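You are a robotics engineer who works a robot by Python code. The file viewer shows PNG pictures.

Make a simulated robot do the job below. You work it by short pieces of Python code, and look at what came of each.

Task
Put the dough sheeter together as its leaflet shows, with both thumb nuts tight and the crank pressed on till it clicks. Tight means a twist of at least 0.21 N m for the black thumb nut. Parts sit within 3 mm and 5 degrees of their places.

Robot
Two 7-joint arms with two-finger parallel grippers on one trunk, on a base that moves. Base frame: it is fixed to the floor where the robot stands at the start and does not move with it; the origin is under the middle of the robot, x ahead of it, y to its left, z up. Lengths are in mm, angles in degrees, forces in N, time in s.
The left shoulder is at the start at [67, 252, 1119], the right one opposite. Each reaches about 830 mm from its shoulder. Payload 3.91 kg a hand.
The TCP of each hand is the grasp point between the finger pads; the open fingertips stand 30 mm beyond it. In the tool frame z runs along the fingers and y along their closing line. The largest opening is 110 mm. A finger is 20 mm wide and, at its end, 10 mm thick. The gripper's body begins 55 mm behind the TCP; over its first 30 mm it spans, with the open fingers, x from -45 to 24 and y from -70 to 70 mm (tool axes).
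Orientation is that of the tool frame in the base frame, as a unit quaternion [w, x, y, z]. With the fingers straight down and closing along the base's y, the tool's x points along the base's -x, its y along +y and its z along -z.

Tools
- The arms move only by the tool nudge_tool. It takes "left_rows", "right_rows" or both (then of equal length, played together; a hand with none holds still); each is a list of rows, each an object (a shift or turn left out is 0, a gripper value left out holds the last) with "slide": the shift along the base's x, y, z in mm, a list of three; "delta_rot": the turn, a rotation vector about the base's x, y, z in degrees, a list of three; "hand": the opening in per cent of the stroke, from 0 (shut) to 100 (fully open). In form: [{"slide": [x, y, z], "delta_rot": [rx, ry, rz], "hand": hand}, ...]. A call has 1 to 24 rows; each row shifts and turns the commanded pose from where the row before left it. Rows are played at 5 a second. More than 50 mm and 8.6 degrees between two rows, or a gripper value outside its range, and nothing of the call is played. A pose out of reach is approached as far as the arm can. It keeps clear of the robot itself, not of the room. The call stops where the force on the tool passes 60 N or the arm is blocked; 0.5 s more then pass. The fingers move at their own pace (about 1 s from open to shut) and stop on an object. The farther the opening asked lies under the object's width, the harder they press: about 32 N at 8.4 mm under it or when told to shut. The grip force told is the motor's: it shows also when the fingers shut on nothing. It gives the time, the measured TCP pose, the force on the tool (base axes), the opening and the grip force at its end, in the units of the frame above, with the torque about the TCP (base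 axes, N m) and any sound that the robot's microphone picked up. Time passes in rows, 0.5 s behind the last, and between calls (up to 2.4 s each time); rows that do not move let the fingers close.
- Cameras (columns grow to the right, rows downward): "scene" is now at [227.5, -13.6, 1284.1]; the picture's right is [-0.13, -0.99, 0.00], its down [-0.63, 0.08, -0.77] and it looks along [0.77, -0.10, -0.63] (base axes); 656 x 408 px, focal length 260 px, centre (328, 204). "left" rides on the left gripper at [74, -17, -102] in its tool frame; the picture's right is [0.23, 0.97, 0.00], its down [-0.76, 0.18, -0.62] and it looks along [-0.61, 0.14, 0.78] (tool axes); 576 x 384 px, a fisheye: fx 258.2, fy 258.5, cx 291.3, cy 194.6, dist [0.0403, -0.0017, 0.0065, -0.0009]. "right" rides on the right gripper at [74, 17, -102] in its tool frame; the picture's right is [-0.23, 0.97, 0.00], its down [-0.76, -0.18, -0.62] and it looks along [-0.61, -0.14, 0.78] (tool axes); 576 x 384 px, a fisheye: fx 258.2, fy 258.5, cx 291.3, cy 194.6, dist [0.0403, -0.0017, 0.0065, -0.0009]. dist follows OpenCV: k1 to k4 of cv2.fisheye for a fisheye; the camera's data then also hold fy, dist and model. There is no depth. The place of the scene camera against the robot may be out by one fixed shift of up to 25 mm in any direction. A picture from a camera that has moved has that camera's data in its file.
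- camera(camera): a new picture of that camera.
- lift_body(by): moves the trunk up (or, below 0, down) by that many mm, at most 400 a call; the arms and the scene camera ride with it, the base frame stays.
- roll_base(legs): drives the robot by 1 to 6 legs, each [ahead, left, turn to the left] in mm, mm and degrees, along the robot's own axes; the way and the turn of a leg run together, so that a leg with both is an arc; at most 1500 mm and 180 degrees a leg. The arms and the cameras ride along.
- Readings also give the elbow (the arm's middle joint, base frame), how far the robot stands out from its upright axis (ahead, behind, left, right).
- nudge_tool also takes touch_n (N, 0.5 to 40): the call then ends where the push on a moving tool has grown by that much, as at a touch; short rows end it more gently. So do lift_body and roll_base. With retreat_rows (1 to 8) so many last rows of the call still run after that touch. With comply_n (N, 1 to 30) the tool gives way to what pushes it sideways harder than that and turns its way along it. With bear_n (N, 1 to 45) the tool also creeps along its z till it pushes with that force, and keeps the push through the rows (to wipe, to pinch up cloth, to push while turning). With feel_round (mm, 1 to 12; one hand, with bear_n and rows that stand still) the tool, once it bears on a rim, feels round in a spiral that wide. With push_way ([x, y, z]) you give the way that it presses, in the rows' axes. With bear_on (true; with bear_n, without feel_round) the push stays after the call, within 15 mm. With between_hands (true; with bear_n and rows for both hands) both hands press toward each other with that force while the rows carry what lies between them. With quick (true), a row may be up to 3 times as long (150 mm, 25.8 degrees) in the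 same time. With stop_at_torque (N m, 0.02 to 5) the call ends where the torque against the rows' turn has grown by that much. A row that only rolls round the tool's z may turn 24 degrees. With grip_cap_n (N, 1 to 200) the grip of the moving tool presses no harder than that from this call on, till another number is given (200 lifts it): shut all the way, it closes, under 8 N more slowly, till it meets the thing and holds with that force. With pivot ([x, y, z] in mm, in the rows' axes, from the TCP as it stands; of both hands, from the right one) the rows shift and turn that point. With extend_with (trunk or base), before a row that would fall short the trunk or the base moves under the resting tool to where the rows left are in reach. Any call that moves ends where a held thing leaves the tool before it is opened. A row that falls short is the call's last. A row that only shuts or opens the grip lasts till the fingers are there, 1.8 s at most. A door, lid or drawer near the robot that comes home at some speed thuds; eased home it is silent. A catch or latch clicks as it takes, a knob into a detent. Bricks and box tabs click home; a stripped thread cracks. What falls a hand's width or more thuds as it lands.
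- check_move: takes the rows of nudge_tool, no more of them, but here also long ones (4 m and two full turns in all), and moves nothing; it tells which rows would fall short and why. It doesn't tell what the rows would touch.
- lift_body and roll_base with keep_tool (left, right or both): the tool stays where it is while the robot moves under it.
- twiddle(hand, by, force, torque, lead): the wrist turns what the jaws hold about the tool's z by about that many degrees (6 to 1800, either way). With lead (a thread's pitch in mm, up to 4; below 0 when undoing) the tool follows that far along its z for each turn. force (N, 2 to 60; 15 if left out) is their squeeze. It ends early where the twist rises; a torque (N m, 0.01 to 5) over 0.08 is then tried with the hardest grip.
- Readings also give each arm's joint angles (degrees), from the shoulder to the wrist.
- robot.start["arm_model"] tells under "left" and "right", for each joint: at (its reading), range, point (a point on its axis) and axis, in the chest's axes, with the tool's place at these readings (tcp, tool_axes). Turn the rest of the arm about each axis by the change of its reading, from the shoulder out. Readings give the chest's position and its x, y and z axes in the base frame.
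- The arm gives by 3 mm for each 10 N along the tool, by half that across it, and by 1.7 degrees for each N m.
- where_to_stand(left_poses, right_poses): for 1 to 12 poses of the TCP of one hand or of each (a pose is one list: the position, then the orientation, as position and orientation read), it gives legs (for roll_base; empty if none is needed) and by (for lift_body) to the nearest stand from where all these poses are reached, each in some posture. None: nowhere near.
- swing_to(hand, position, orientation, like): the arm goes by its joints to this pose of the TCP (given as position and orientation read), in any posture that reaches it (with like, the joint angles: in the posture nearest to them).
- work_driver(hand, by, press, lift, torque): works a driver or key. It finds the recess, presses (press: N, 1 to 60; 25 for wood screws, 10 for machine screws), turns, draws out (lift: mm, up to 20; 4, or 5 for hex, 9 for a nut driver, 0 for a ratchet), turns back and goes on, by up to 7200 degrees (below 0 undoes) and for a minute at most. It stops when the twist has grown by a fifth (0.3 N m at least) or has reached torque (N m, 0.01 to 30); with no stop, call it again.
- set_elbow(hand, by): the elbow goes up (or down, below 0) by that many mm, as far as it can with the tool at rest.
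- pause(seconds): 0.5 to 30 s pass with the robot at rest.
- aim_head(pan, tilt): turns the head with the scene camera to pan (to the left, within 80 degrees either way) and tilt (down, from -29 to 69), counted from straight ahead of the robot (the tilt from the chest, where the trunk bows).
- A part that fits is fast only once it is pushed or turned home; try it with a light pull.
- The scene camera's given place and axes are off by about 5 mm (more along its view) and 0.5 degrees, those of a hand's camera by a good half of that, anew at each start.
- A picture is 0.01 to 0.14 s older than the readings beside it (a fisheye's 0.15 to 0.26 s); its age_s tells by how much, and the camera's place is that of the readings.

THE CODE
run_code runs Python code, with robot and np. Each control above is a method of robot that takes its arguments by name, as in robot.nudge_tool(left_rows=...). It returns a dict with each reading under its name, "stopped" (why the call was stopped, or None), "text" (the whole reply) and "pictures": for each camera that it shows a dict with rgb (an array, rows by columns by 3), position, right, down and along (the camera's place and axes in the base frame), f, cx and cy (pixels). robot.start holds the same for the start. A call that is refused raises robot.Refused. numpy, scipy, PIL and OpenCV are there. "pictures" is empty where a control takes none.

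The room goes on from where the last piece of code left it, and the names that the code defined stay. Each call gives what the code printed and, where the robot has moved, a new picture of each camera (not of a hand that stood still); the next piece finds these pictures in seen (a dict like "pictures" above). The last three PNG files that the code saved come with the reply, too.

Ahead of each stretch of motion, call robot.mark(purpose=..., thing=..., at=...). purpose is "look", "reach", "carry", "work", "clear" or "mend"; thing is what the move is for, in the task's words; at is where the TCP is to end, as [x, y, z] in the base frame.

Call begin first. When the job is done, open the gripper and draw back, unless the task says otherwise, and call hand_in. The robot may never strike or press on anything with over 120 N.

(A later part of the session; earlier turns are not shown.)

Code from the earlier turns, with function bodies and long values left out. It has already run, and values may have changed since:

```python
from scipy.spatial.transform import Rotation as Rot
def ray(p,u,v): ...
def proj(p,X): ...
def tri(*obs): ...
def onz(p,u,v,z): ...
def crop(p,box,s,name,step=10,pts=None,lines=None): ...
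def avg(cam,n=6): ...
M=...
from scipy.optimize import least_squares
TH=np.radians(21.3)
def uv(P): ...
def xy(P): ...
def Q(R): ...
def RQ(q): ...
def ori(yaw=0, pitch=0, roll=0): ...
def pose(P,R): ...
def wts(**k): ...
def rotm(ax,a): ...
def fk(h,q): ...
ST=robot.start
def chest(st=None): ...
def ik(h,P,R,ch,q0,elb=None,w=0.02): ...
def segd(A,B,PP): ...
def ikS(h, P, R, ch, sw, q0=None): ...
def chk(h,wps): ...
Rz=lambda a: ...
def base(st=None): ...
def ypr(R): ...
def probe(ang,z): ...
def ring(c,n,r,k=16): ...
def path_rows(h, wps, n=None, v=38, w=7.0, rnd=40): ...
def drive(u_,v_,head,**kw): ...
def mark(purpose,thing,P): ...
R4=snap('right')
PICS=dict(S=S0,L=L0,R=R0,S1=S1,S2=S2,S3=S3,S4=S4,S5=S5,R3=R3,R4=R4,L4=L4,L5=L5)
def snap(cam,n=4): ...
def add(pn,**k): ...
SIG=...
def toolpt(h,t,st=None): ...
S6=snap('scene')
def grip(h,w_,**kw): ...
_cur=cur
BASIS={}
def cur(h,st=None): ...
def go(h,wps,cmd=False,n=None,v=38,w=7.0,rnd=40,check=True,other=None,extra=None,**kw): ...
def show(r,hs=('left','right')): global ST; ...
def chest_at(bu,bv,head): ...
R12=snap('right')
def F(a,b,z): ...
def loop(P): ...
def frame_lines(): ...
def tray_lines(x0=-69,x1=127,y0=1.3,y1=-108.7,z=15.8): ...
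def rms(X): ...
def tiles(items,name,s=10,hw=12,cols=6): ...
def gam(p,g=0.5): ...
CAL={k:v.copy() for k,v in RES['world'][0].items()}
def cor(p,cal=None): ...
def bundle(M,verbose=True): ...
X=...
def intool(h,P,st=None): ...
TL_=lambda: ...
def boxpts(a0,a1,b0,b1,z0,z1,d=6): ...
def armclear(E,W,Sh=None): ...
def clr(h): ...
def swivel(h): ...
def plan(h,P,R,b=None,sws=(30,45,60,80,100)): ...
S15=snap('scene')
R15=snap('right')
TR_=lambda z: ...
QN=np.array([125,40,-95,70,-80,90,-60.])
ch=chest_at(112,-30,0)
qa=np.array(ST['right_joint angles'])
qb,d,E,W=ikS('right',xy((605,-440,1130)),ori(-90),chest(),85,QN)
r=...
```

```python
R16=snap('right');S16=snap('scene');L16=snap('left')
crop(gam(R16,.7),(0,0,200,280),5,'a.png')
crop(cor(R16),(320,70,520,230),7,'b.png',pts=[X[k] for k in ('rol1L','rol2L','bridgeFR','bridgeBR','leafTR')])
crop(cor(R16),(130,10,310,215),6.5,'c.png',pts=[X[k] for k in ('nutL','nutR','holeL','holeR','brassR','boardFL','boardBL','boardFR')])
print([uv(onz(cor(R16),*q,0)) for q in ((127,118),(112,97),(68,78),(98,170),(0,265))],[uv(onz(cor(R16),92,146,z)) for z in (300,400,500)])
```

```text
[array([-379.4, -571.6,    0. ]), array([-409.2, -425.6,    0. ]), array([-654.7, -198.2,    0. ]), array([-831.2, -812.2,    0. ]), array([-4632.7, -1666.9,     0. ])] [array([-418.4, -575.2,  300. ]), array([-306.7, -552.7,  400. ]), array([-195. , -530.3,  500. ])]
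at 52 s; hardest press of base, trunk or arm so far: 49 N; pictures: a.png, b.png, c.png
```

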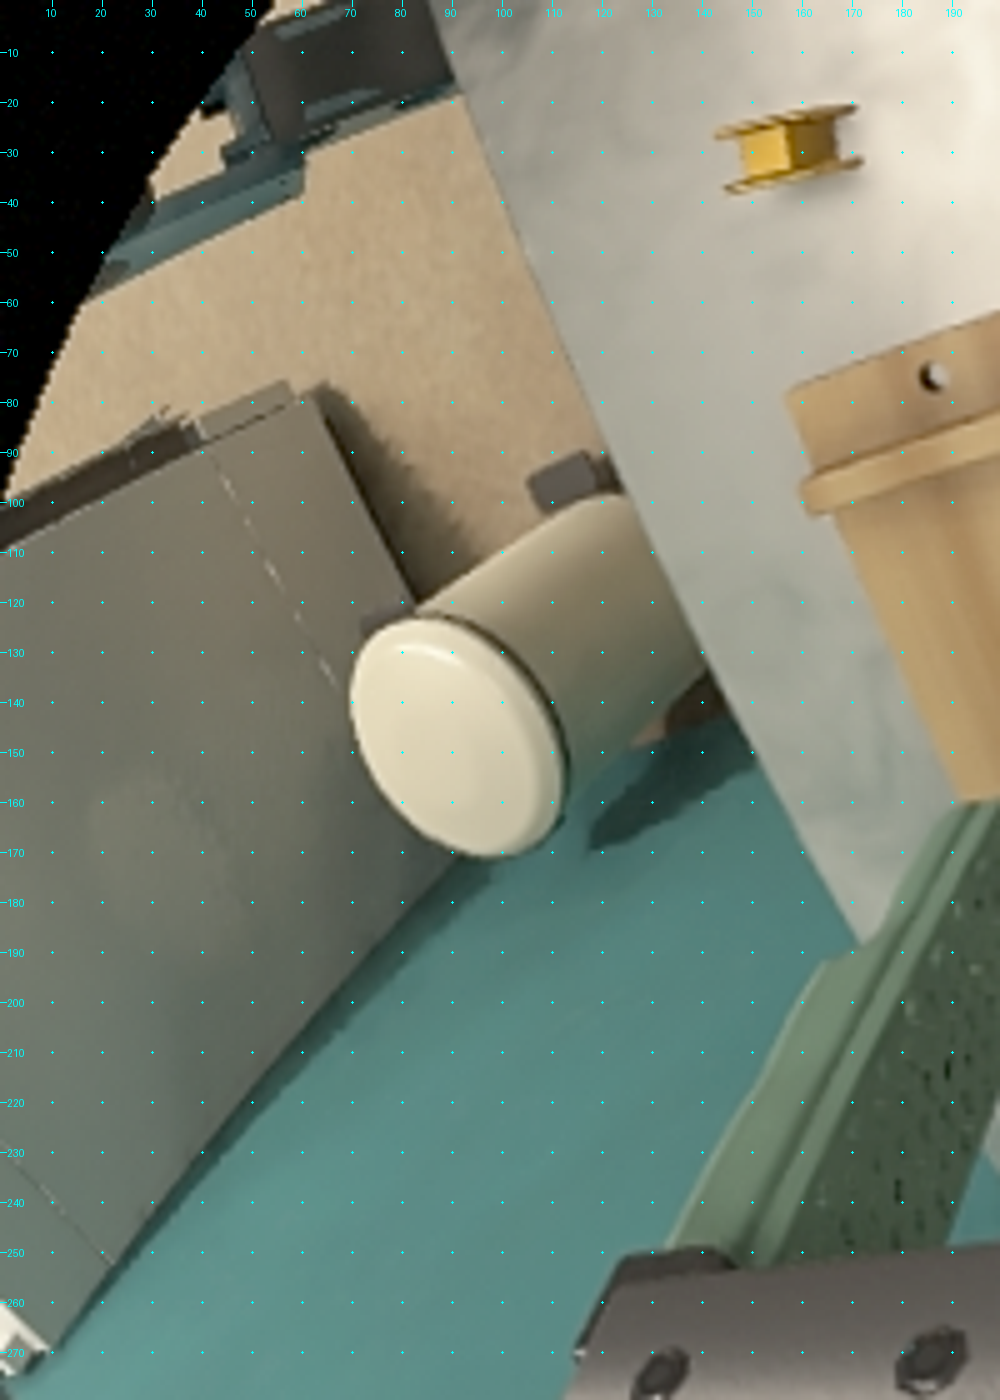

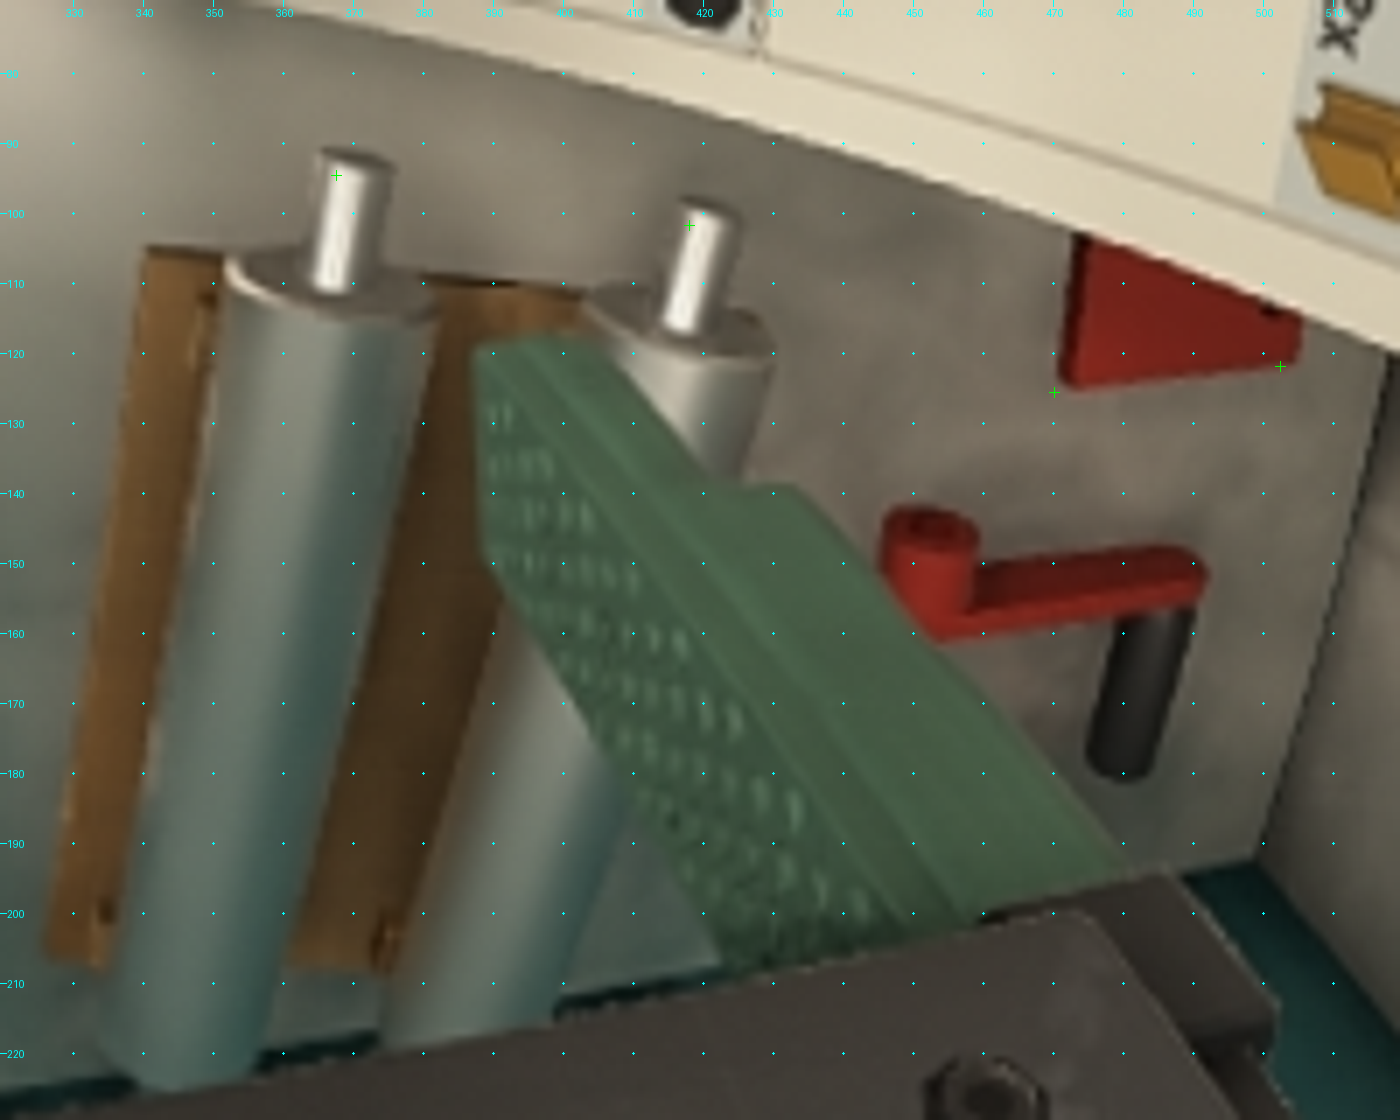

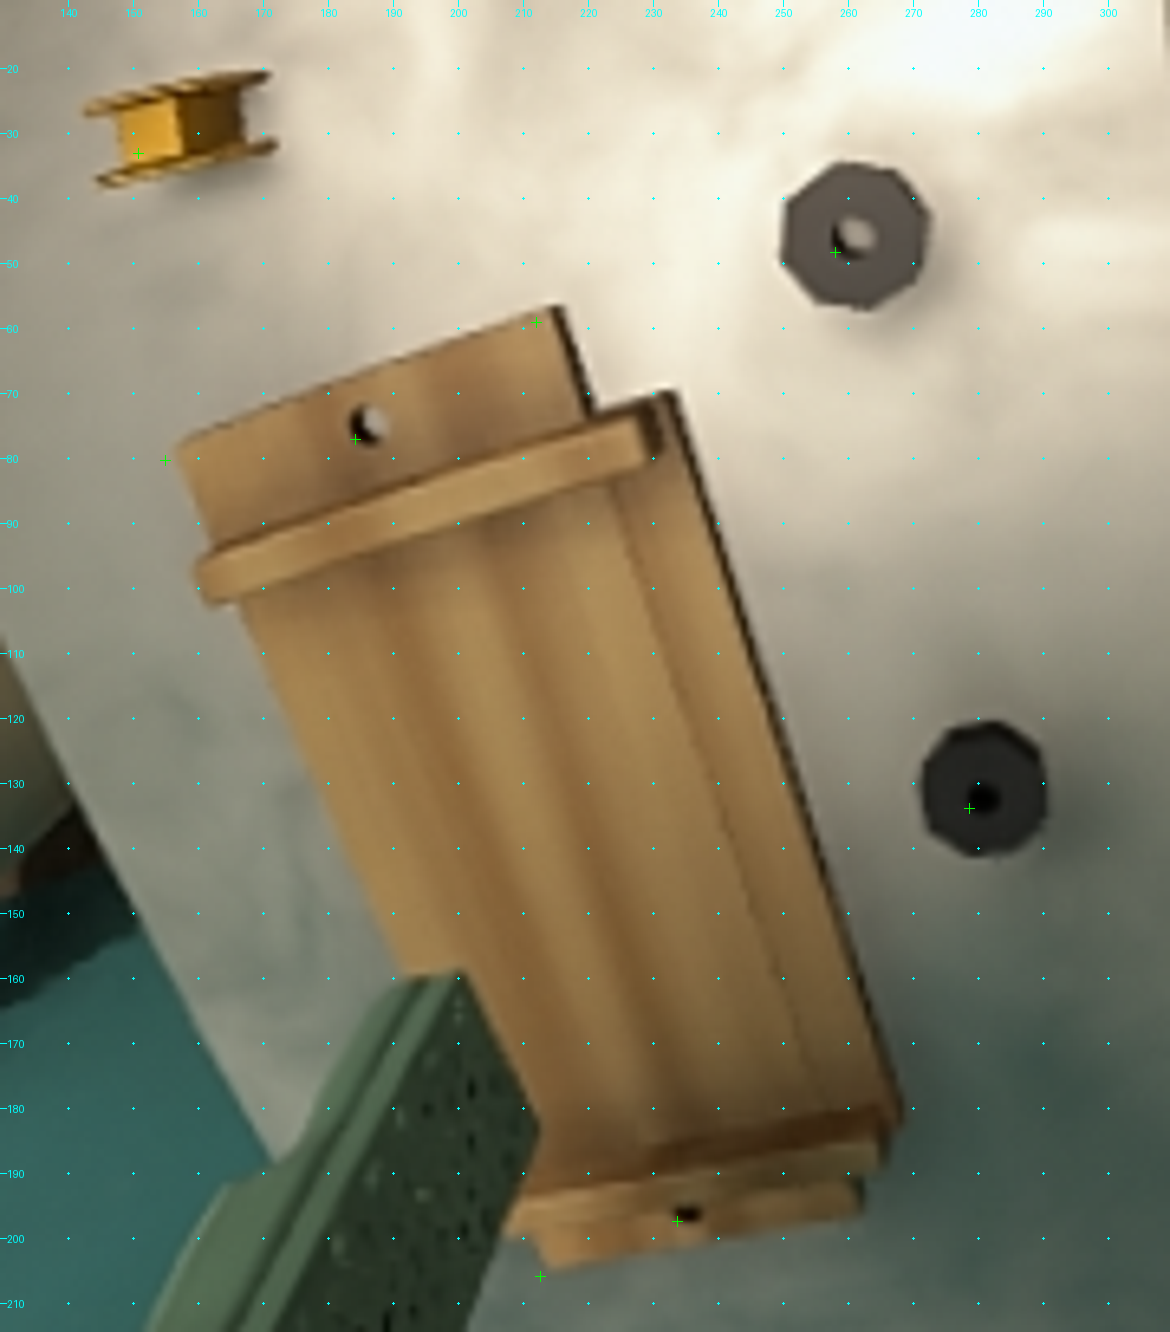

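```python
crop(cor(S16),(262,80,382,330),5.5,'a.png')
crop(cor(S16),(470,160,656,390),6,'b.png')
```

```text
at 52 s; hardest press of base, trunk or arm so far: 49 N; pictures: a.png, b.png
```

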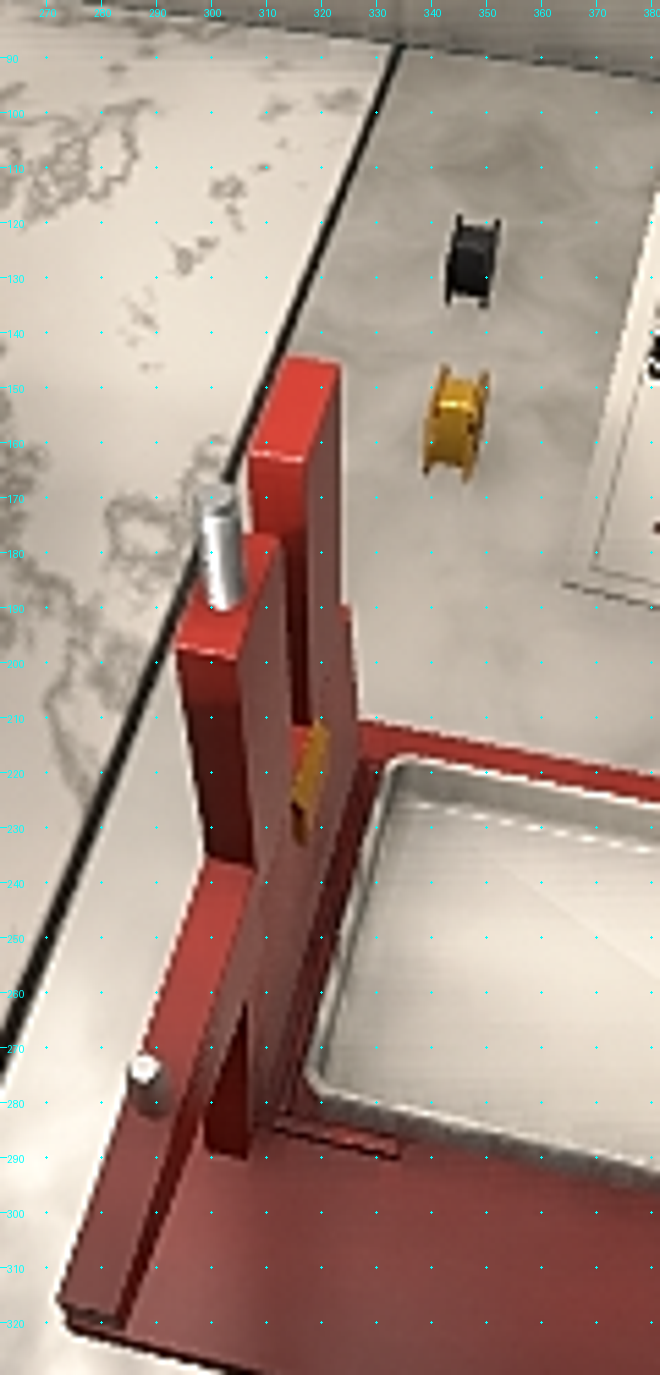

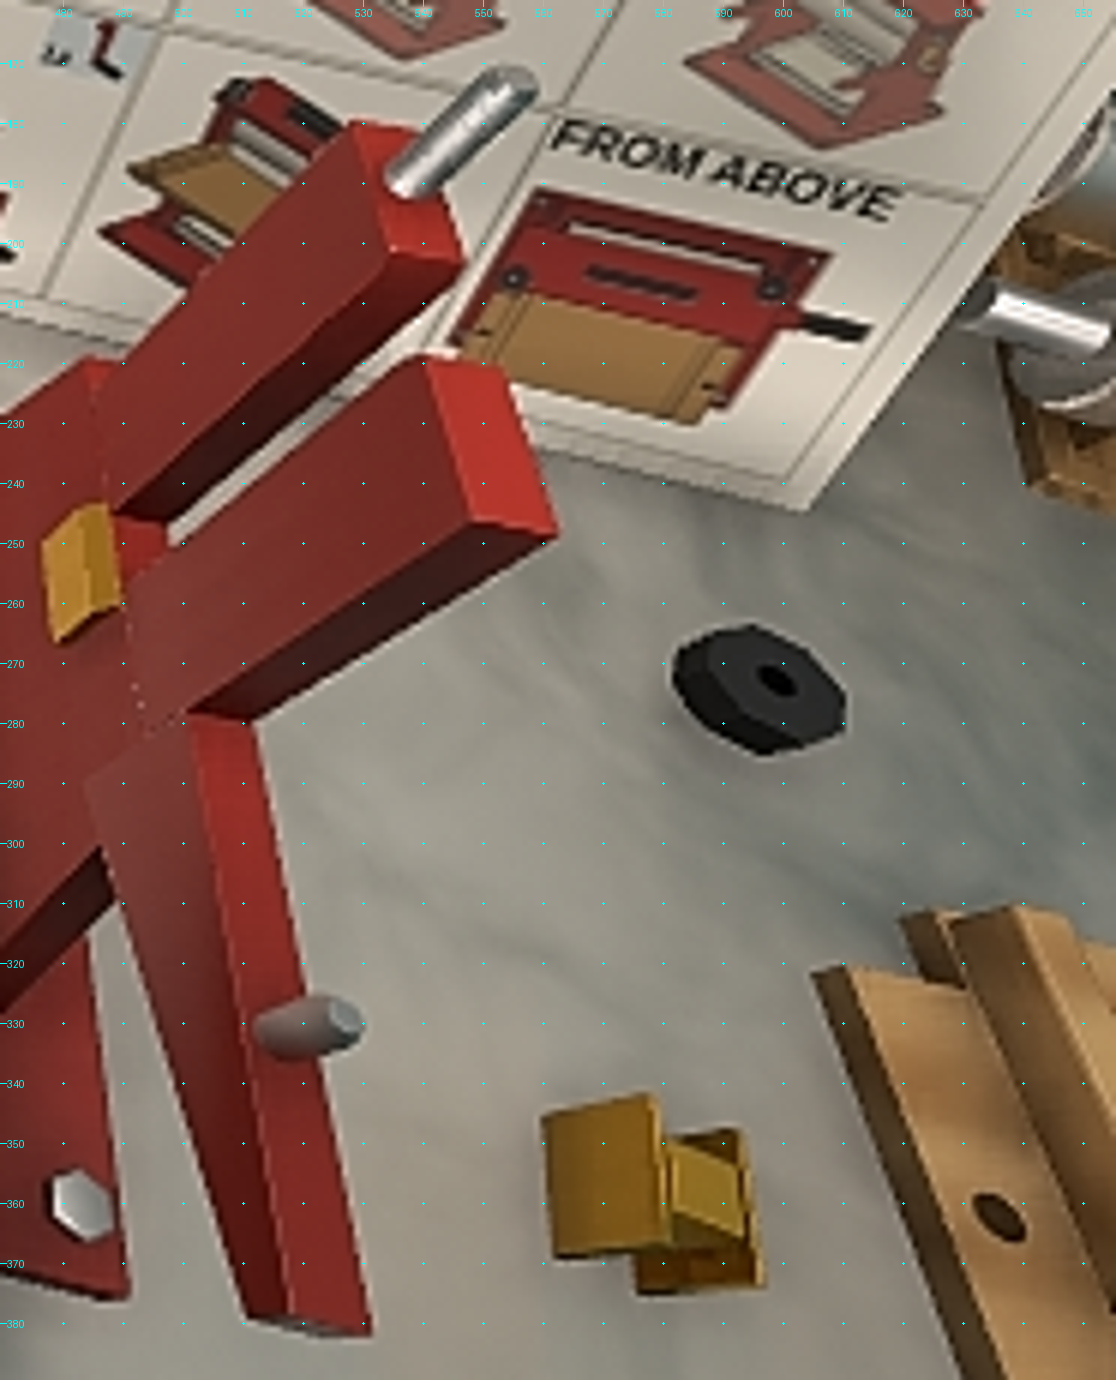

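```python
def addc(pn,box0,s,**k): add(pn,**{a:(box0[0]+b[0]/s-.5,box0[1]+b[1]/s-.5) for a,b in k.items()})
PICS.update(S16=S16,R16=R16);S16['stand']=3;R16['stand']=3
CAL['st2']=np.zeros(3)
for k in ('st0','st1','st2'): SIG[k]=np.array([1,1,.1])
add('R16',brassR=(152.6,29.2),nutL=(260.7,46.1),nutR=(280.9,132.4),holeL=(186.1,74.9),holeR=(235.3,196.3),boardFL=(156.1,78.3),boardBL=(214,56.6),boardFR=(214.4,205.2),rol1L=(370.5,92.1),rol2L=(421.2,99.1),bridgeFR=(472.9,125.4),bridgeBR=(504.9,121.2))
addc('S16',(262,80),5.5,seam=(400,46),blackL=(477,240),brassL=(460,391),postLB_bl=(290,356),postLB_br=(340,365),postLB_fl=(248,451),postLB_fr=(305,461),postLF_fl=(175,649),postLF_fr=(238,660),postLF_br=(280,538),studL_top=(214,500),pinL_top=(144,1068),leafBL=(563,584),ribLF=(401,1146),armL_fl=(55,1301),armL_fr=(112,1316))
addc('S16',(470,160),6,studR_top=(515,85),postRB_bl=(356,119),postRB_fl=(394,251),postRB_fr=(468,263),postRF_bl=(420,353),postRF_br=(499,365),postRF_fl=(472,521),postRF_fr=(561,537),pinR_top=(345,1023),boltR=(83,1206),baseFR=(131,1301),armR_fl=(291,1316),armR_fr=(375,1336),nutL=(777,681),brassR=(707,1193),holeL=(999,1218),boardBL=(850,966),leafBR=(806,512))
X=bundle(M);print(rms(X))
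```

```text
scene [  5.62  -4.99   6.87   0.07   0.39  -0.64   7.29  -2.06 -10.9 ] +- [0.71 0.91 0.69 0.04 0.03 0.04 0.45 0.71 1.29]
left [-2.94  3.51  5.39 -0.17  0.31  0.08] +- [0.18 0.51 0.69 0.06 0.05 0.05]
right [-2.85 -1.15 -0.01 -0.18  0.05  0.08] +- [0.21 0.5  0.68 0.04 0.04 0.04]
f [ 0.43 -0.47  0.05] +- [0.14 0.15 0.1 ]
geo [-0.14  3.9  -2.89 -4.29 -0.49  0.38  0.13  0.99] +- [0.25 0.76 0.15 0.25 0.15 0.32 0.76 0.18]
st0 [0.95 1.05 0.01] +- [0.35 0.38 0.04]
st1 [0.77 0.67 0.03] +- [0.29 0.32 0.04]
st2 [ 0.2  -0.52  0.07] +- [0.22 0.35 0.05]
cost 244.4 tool [-1.3  0.2  0.5  0.2  0.6 -1.2 -1.1 -0.7 -0.5  0.5  0.   0.1  0.4 -0.3
 -0.1 -0.9  0.4  0.5 -0.1  1.3 -0.7  0.2 -1.4  0.9 -0.7 -1.1 -0.5 -0.5
 -0.2 -0.6 -0.6 -1.1 -1.1  1.7 -1.7 -0.3  0.5  0.  -0.3 -0.4  0.6  0.4
  0.3 -0.2 -0.3 -0.3  1.3 -0.8  0.6  0.4  0.1  0.6 -0.1  0.7 -0.   0. ]
studL_top [ 493.5   45.8 1072.8] [0.5 0.5 1. ]
studR_top [ 542.7 -187.  1073.2] [0.5 0.3 0.9]
pinL_top [424.5  46.3 987.9] [0.4 0.5 1.1]
pinR_top [ 422.  -185.6  988.9] [0.4 0.4 0.9]
boltR [ 412.4 -203.1  866.7] [0.5 0.4 1.2]
boltL [414.3  62.3 869.7] [0.6 1.3 2. ]
baseFR [ 398.4 -213.9  859.6] [0.5 0.4 1.2]
holeL [ 454.6 -401.7  859.8] [0.5 0.5 1.1]
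boardFL [ 404.9 -389.6  858.2] [0.5 0.5 1.1]
boardBL [ 504.1 -390.2  858.7] [0.5 0.5 1.2]
nutR [ 568.4 -526.5  867.3] [0.6 0.7 1.3]
nutL [ 573.6 -393.9  867.5] [0.5 0.5 1.1]
brassR [ 440.3 -323.2  880.6] [0.4 0.5 1.1]
brassL [738.7  33.9 882.8] [0.6 0.4 1. ]
blackL [841.3  45.4 875.1] [0.5 0.4 1.2]
leafBL [681.4 -16.7 852.5] [1.3 0.8 1.9]
postLB_fl [ 529.3   50.4 1048.5] [0.7 0.7 1.1]
postLB_br [ 558.5   39.1 1048.2] [0.8 0.7 1.1]
postRF_fl [ 477.6 -181.4 1047.4] [0.6 0.4 1. ]
postRF_br [ 507.  -192.  1047.9] [0.5 0.4 0.9]
armR_fl [ 382.7 -179.5  971.9] [0.4 0.5 1.1]
armL_fr [385.1  41.8 970.8] [0.4 0.6 1.3]
baseFL [401.3  74.7 861.9] [0.5 1.  1.9]
postLB_bl [ 558.3   50.  1049.3] [0.6 0.6 1. ]
postLB_fr [ 529.3   39.2 1048.4] [0.8 0.7 1.2]
postLF_fl [ 479.8   51.2 1047.8] [0.5 0.5 1. ]
postLF_fr [ 479.6   39.7 1047.8] [0.5 0.5 1. ]
postRF_fr [ 477.3 -191.8 1048. ] [0.5 0.4 0.9]
postRF_bl [ 507.3 -180.5 1047.6] [1.  0.6 1.3]
postRB_fl [ 527.2 -180.8 1048.1] [0.7 0.5 1.1]
postRB_fr [ 526.1 -191.4 1049. ] [0.8 0.5 1.1]
postRB_bl [ 556. -181. 1049.] [0.7 0.4 1. ]
armR_fr [ 382.4 -190.5  972.6] [0.5 0.7 1.3]
armL_fl [385.6  52.6 971.4] [0.5 0.7 1.4]
ribLB [577.4  -1.  867.4] [1.2 0.9 2.3]
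ribLF [461.5   0.4 866.2] [0.7 0.6 2. ]
ribRB [ 577.4 -141.   865.8] [2.1 0.7 3.1]
ribRF [ 459.3 -139.8  868.2] [1.2 0.5 2.7]
trayFL [895.3  50.2 874.2] [0.6 0.6 1.3]
trayBL [1002.    50.3  874.3] [1.2 0.8 1.7]
seam [1025.7  114.   851.2] [1.2 1.  1.5]
leafTR [ 787.4 -448.6 1115.6] [5.  1.7 2. ]
leafBR [ 638.3 -433.5  856.3] [1.2 0.8 1.5]
leafTL [ 831.9  -30.4 1114.1] [0.6 0.4 0.9]
holeR [ 452.1 -634.   861.6] [0.7 1.1 1.9]
boardFR [ 402.2 -645.6  860.6] [0.7 1.  1.5]
boltRB [ 582.4 -205.7  865.3] [0.9 0.8 2.5]
baseBR [ 596.3 -216.7  861.8] [0.9 0.8 2.5]
rol1L [ 708.3 -485.4  882. ] [1.1 0.7 2. ]
rol1R [ 632.  -760.5  880.4] [2.4 1.9 2.8]
rol2L [ 786.9 -508.   879.6] [1.7 0.8 2.3]
bridgeFR [ 906.2 -578.   852.9] [1.8 1.1 2.2]
bridgeBR [ 981.6 -577.1  855.7] [2.6 1.1 2.6]
bridgeHR [ 970.2 -561.2  852.8] [2.3 1.8 2.7]
postLF_br [ 509.7   39.7 1047.2] [0.7 0.8 1.4]
postRB_br [ 556.3 -192.2 1048.5] [0.7 0.5 1.1]
{'S': 0.55, 'L': 0.82, 'R': 0.74, 'S2': 0.58, 'S4': 0.37, 'S5': 0.34, 'R3': 0.74, 'R4': 0.41, 'L4': 0.7, 'L5': 1.08, 'S6': 0.35, 'L6': 0.55, 'R6': 1.65, 'S12': 0.39, 'R12': 0.45, 'S16': 0.5, 'R16': 0.74}
at 52 s; hardest press of base, trunk or arm so far: 49 N; pictures: none, as the robot has not moved
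```

```python
FC=np.array([518.2,-70.7,0]);FY=-0.66
mark('reach','lower roller',(673,-612,895))
go('right',[((655,-560,1060),ori(-100),70),((683,-577,960),ori(-105.5),66)])
R17=snap('right')
def cyl_lines(C,d,r,a,b):
    C=xy(C);d=xy(d);return ring(C+d*a,d,r)+ring(C+d*b,d,r)
D1=np.array([-0.267,-0.964,0])
crop(cor(R17),(200,0,480,240),5,'a.png',lines=cyl_lines((673.3,-611.7,881),D1,22,-104,104)+cyl_lines((673.3,-611.7,881),D1,7,-131,131)+cyl_lines((752,-634.3,881),D1,22,-104,104))
```

```text
t 54.5 stopped: None base [111.  -25.3   0.1] trunk 126.0
  right [ 679.3 -575.   958.2] ypr [-105.6   -0.1   -0.1] F [0.1 0.4 0.1] T [-0.02  0.01  0.05] w 66.1 g 0.1 q [ 134   58 -115   59  -77   85  -75] elb [ 375. -543. 1167.]
  !! hardest press of base, trunk or arm so far: 49 N
at 54 s; hardest press of base, trunk or arm so far: 49 N; pictures: scene, right, a.png
```

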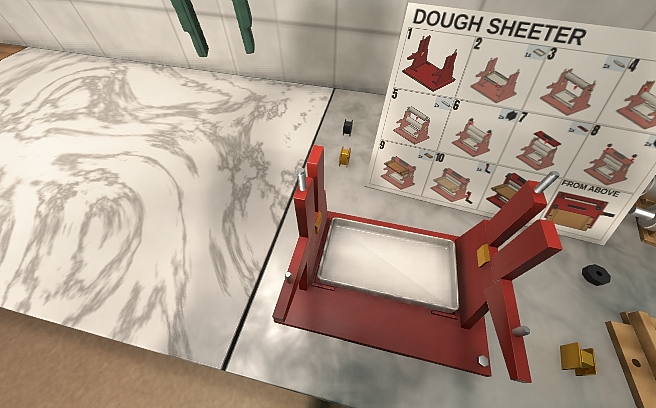

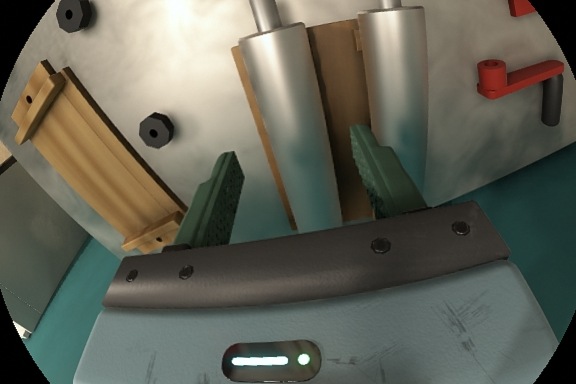

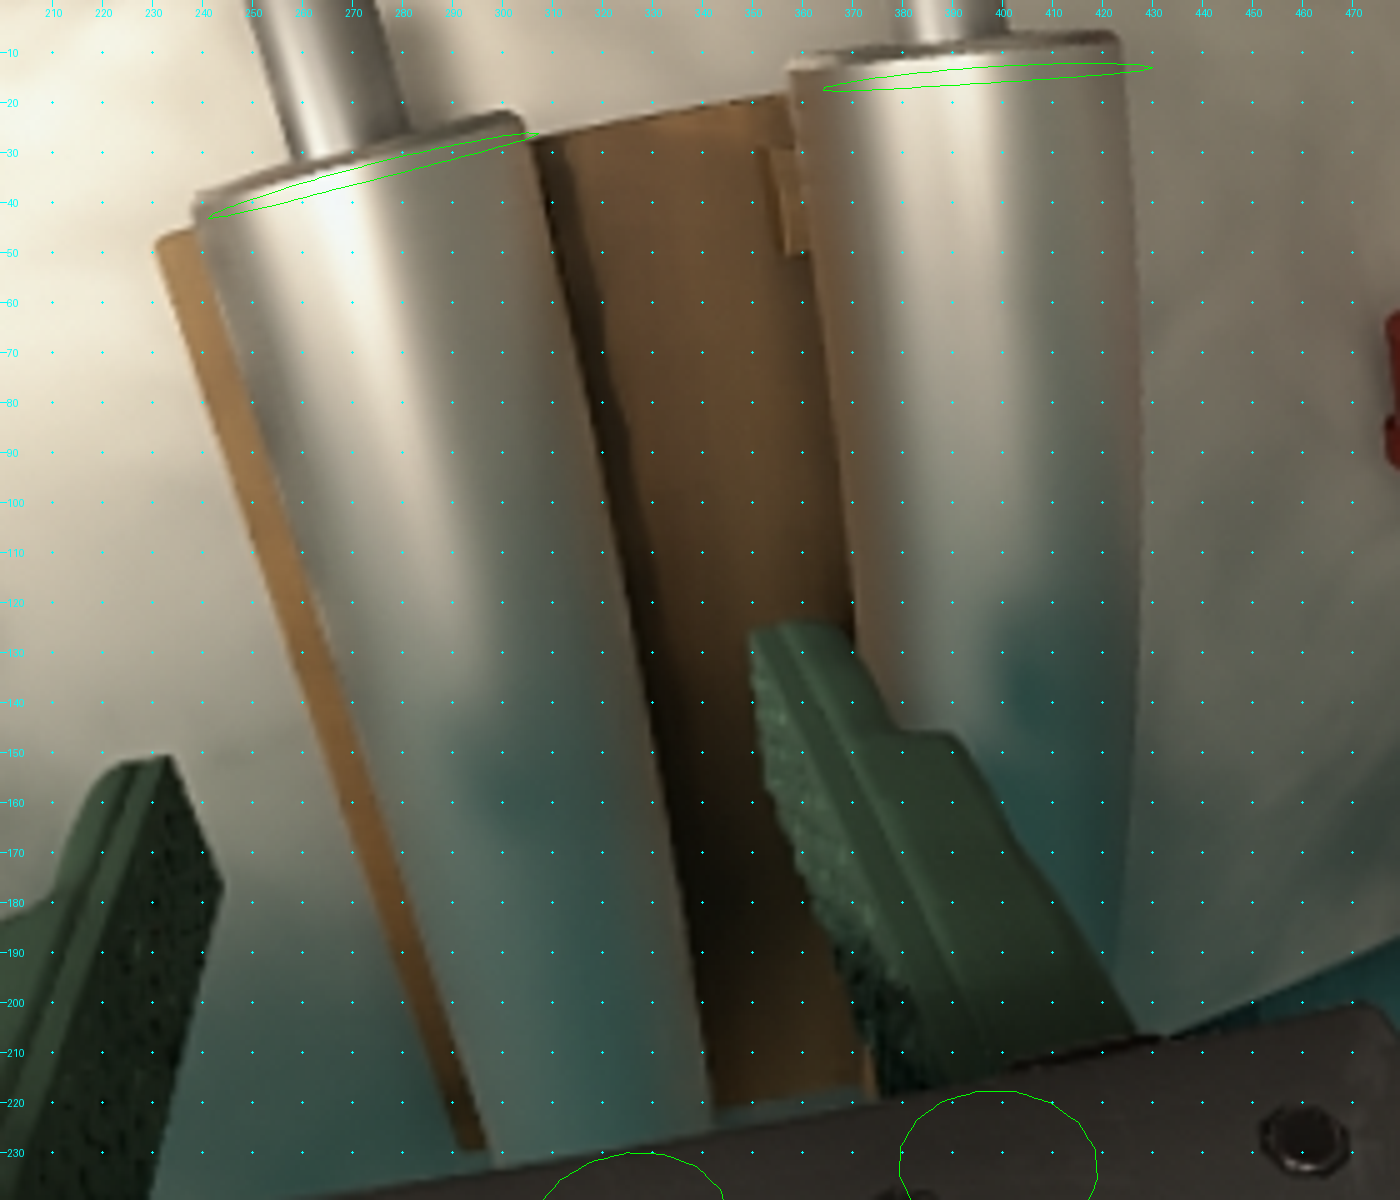

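```python
def fitcyl(p,pix,C0,yaw0,z=881):
    rays=[ray(cor(p),*q) for q in pix]
    def f(x):
        d=xy([np.sin(np.radians(x[1])),-np.cos(np.radians(x[1])),0]);C=xy([C0[0]+x[0],C0[1],z])
        return [abs((o-C)@np.cross(d,r)/np.linalg.norm(np.cross(d,r)))-x[2] for o,r in rays]
    s=least_squares(f,[0,yaw0,22]);return (C0[0]+s.x[0],C0[1]),s.x[1:],s.fun
print(fitcyl(R17,[(238.3,42),(298.5,233),(304.3,24),(342.3,222),(325.5,118),(262.5,113)],(673.3,-611.7),-15.5))
print(fitcyl(R17,[(357.3,14),(370.5,124),(423.5,9),(428,100),(422.3,196)],(752,-634.3),-15.5))
print(uv(onz(cor(R17),270,29.7,890)),uv(onz(cor(R17),391,7.8,890)))
print(uv(onz(cor(R17),155,130.5,868)),uv(onz(cor(R17),71,14,868)))
crop(cor(R17),(466,0,576,140),9,'a.png')
crop(cor(R17),(0,0,200,260),5,'b.png',pts=[X[k] for k in ('nutL','nutR','holeL','holeR','boardFL','boardBL','boardFR')])
```

```text
((np.float64(672.5080601445001), -611.7), array([-15.35,  22.1 ]), array([ 0.32,  0.64, -0.62,  0.18,  0.44, -0.97]))
((np.float64(748.3325864416871), -634.3), array([-15.12,  22.13]), array([-0.43,  0.43, -0.3 ,  0.09,  0.21]))
[ 701.1 -507.9  890. ] [ 774.8 -527.5  890. ]
[ 572.3 -522.8  868. ] [ 576.3 -395.   868. ]
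at 54 s; hardest press of base, trunk or arm so far: 49 N; pictures: a.png, b.png
```

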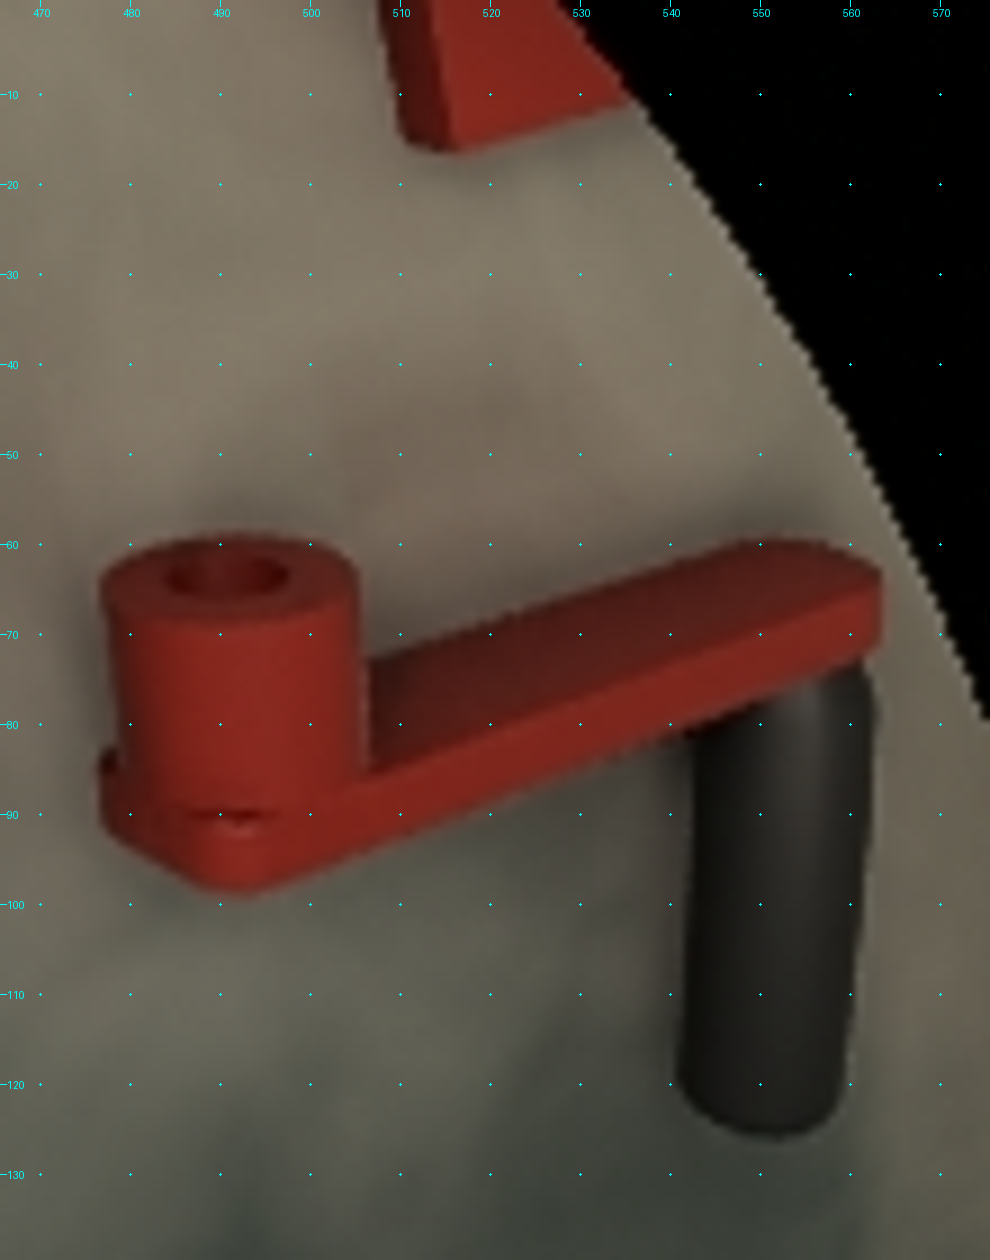

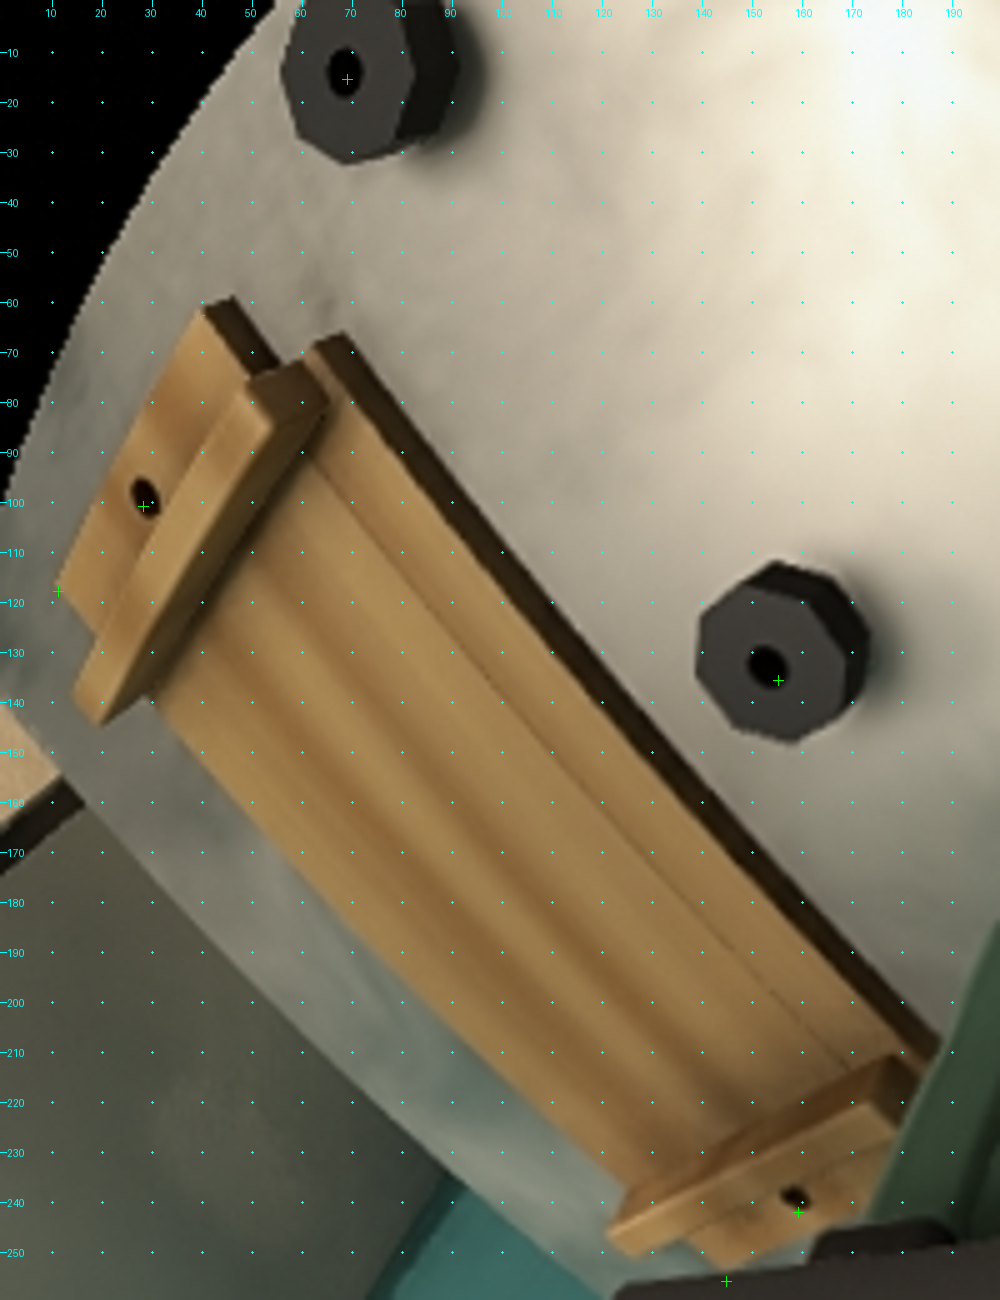

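```python
go('right',[((673,-609,925),ori(-105.3)),((672.7,-610.5,893),None)],v=25,rnd=15)
R18=snap('right')
print(fitcyl.__name__,ST['right_wrist_force'])
crop(cor(R18),(170,0,450,240),4,'a.png',lines=cyl_lines((673.2,-609,881),D1,22,-50,50))
```

```text
t 56.0 stopped: None base [111.  -25.3   0.1] trunk 126.0
  right [ 673.9 -613.   896. ] ypr [-105.1    0.5    0.1] F [-0.5  0.4 -0.1] T [ 0.01 -0.03 -0.01] w 66.1 g 0.1 q [ 127   58 -117   53  -74   77  -83] elb [ 378. -546. 1143.]
  !! hardest press of base, trunk or arm so far: 49 N
fitcyl [-0.6, 0.2, -0.1]
at 56 s; hardest press of base, trunk or arm so far: 49 N; pictures: scene, right, a.png
```

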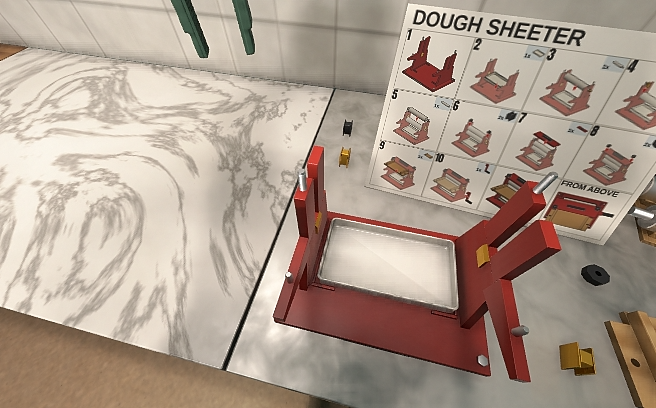

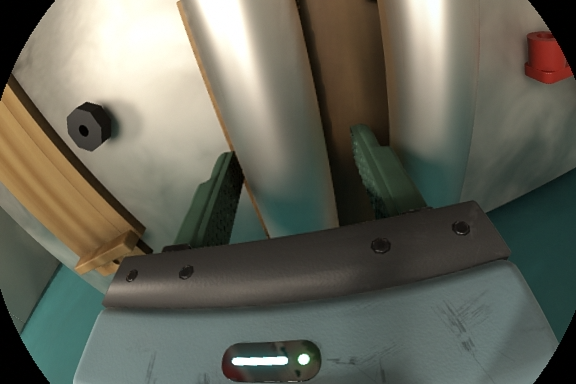

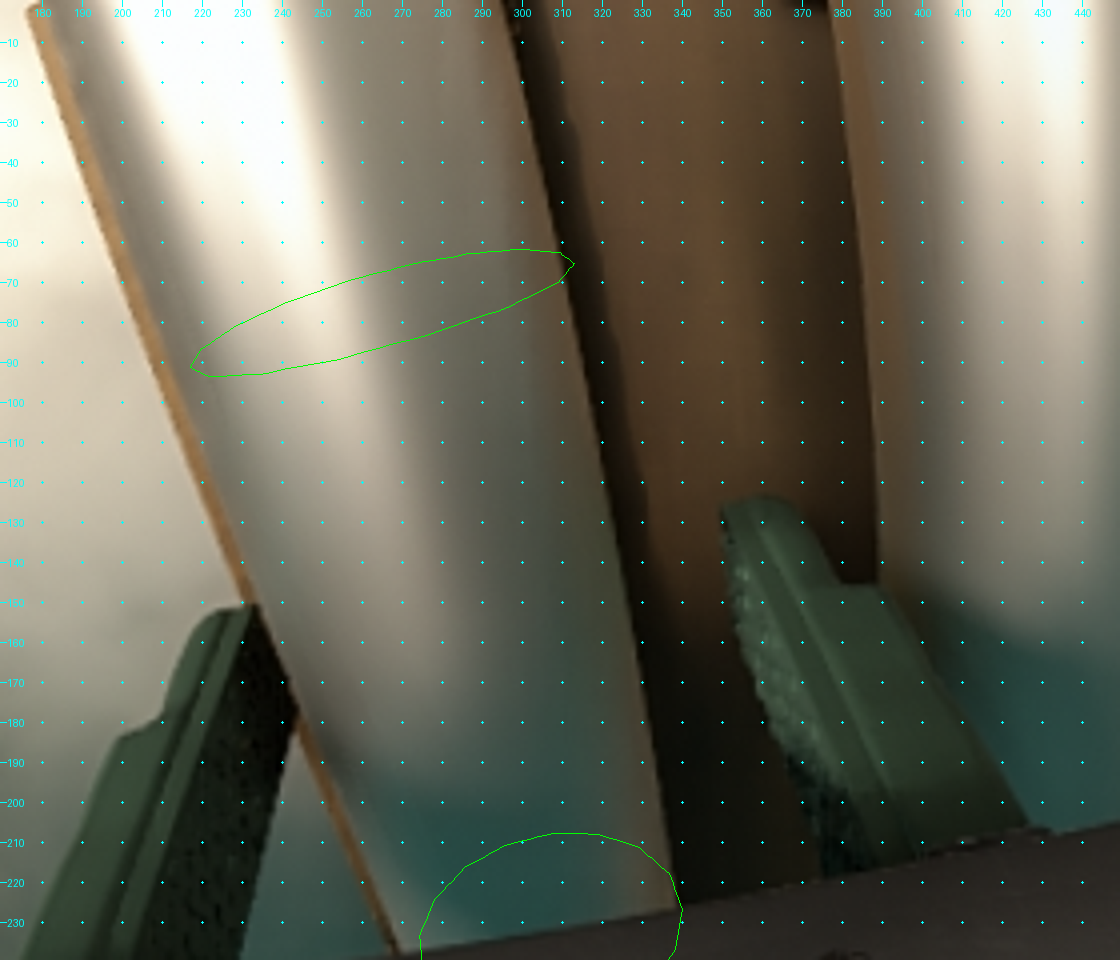

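```python
CMD={'right':(xy((675,-612,894.8)),ori(-105.3)),'left':_cur('left')}
def go(h,wps,n=None,v=38,w=7.0,rnd=40,check=True,other=None,extra=None,**kw):
    o='right' if h=='left' else 'left'
    BASIS.update(CMD)
    try:
        rows=path_rows(h,wps,n,v,w,rnd);allr={h+'_rows':rows}
        if other:
            n=max(len(rows),len(path_rows(o,other,None,v,w,rnd)))
            allr={h+'_rows':path_rows(h,wps,n,v,w,rnd),o+'_rows':path_rows(o,other,n,v,w,rnd)}
    finally: BASIS.clear()
    if extra: allr[h+'_rows']+=extra
    N=len(allr[h+'_rows']);k=int(np.ceil(N/24));m=int(np.ceil(N/k))
    for i in range(0,N,m):
        part={a:b[i:i+m] for a,b in allr.items()}
        if check:
            t=robot.check_move(**part)['text']
            if 'every row is in reach' not in t: print('NOT MOVED',i,N,t);raise RuntimeError('short')
        r=robot.nudge_tool(**part,**kw);show(r,(h,) if not other else ('left','right'))
        for a,rows in part.items():
            hh=a[:-5];p,R=CMD[hh];PP=[p];RR=[R]
            for row in rows:
                for j in range(10):
                    p=p+np.array(row.get('slide',[0,0,0]))/10;R=Rot.from_rotvec(np.array(row.get('delta_rot',[0,0,0]))/10,degrees=True)*R;PP.append(p);RR.append(R)
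            j=-1
            if r['stopped']:
                pm,Rm=_cur(hh);j=int(np.argmin([np.linalg.norm(a_-pm)+np.degrees((b_*Rm.inv()).magnitude()) for a_,b_ in zip(PP,RR)]))
            CMD[hh]=(PP[j],RR[j])
            if any(k_ in kw for k_ in ('bear_n','comply_n')): CMD[hh]=_cur(hh)
        if r['stopped']: break
    return r
def rel(h,d,R=None,hand=None,**kw): return go(h,[(uv2(CMD[h][0])+np.array(d,float),R,hand)],**kw)
def uv2(P):
    c,s=np.cos(TH),np.sin(TH);return np.array([P[0]*c+P[1]*s,-P[0]*s+P[1]*c,P[2]])
_drive=drive
def drive(*a,**k):
    r=_drive(*a,**k)
    for h in CMD: CMD[h]=_cur(h)
    return r
_show=show
def show(r,hs=('left','right')):
    r2=dict(r);r2['text']='\n'.join(l for l in r['text'].split('\n') if 'hardest press' not in l and not l.startswith('stopped in row'));_show(r2,hs)
rel('right',(-2.5,2.5,-2),hand=0,extra=[{'hand':0}])
mark('carry','lower roller',(518,-73,982))
go('right',[((673,-608,960),None)],v=25)
```

```text
t 56.9 stopped: None base [111.  -25.3   0.1] trunk 126.0
  right [ 671.7 -610.2  893.8] ypr [-105.1    0.3    0. ] F [-2.7  0.1  0. ] T [ 0.04  0.06 -0.04] w 44.4 g 32.0 q [ 127   58 -117   54  -74   77  -82] elb [ 374. -547. 1142.]
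t 58.2 stopped: None base [111.  -25.3   0.1] trunk 126.0
  right [ 673.8 -608.7  960.4] ypr [-105.1    0.2    0.2] F [-0.7 -1.  -8.7] T [ 0.05 -0.01 -0.02] w 44.4 g 32.3 q [ 134   58 -115   54  -76   86  -82] elb [ 371. -544. 1168.]
at 58 s; hardest press of base, trunk or arm so far: 49 N; pictures: scene, right
```

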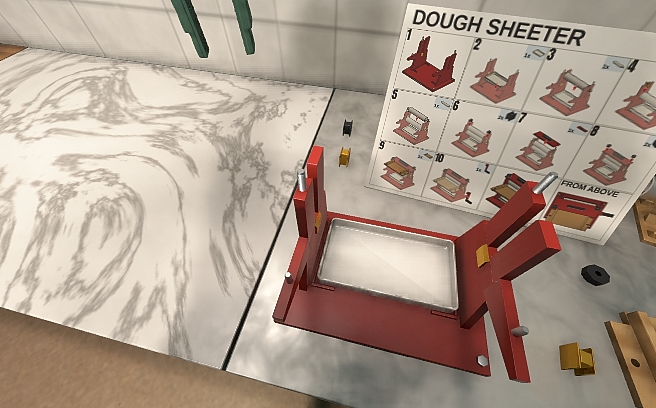

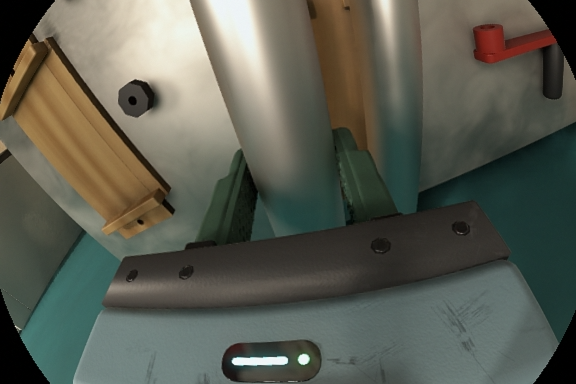

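```python
plan('right',(518,-72,978),ori(-90.7),sws=(60,70,80,90))
go('right',[((610,-590,1050),ori(-100)),((520,-400,1130),ori(-90.7)),((518.2,-72,1125),None)],v=32,rnd=60)
S19=snap('scene');print(swivel('right'))
def roller_lines(h,x0=0,zc=12,hl=104):
    L=[];R=_cur(h)[1];d=R.apply([1,0,0])
    for x,r_ in ((hl,22),(-hl,22),(131,7),(-131,7)): L+=ring(toolpt(h,(x0+x,0,zc)),d,r_)
    return L
crop(cor(S19),(230,80,656,260),3.2,'a.png',lines=frame_lines()+roller_lines('right',1.5))
```

```text
right (518, -72, 978) sw 60 [ 147   19 -114  114  -68   68   -4] d 401 E [ 464. -358. 1272.] {'frame': 68, 'leaf': 240, 'wall': 320} 
right (518, -72, 978) sw 70 [ 139   21 -105  114  -74   76   -1] d 401 E [ 478. -371. 1233.] {'frame': 57, 'leaf': 238, 'wall': 307} 
right (518, -72, 978) sw 80 [131  23 -96 114 -79  85   1] d 401 E [ 488. -378. 1191.] {'frame': 44, 'leaf': 221, 'wall': 300} 
right (518, -72, 978) sw 90 [122  23 -86 114 -84  93   2] d 401 E [ 494. -379. 1148.] {'frame': 28, 'leaf': 194, 'wall': 299} 
t 63.3 stopped: None base [111.  -25.3   0.1] trunk 126.0
  right [ 518.   -71.1 1124.3] ypr [-90.8   0.3  -0.1] F [-0.3  0.9 -9.3] T [ 0.04 -0.01  0.02] w 44.4 g 32.0 q [152  22 -95 104 -58  90  -8] elb [ 443. -368. 1298.]
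70
at 63 s; hardest press of base, trunk or arm so far: 49 N; pictures: scene, right, a.png
```

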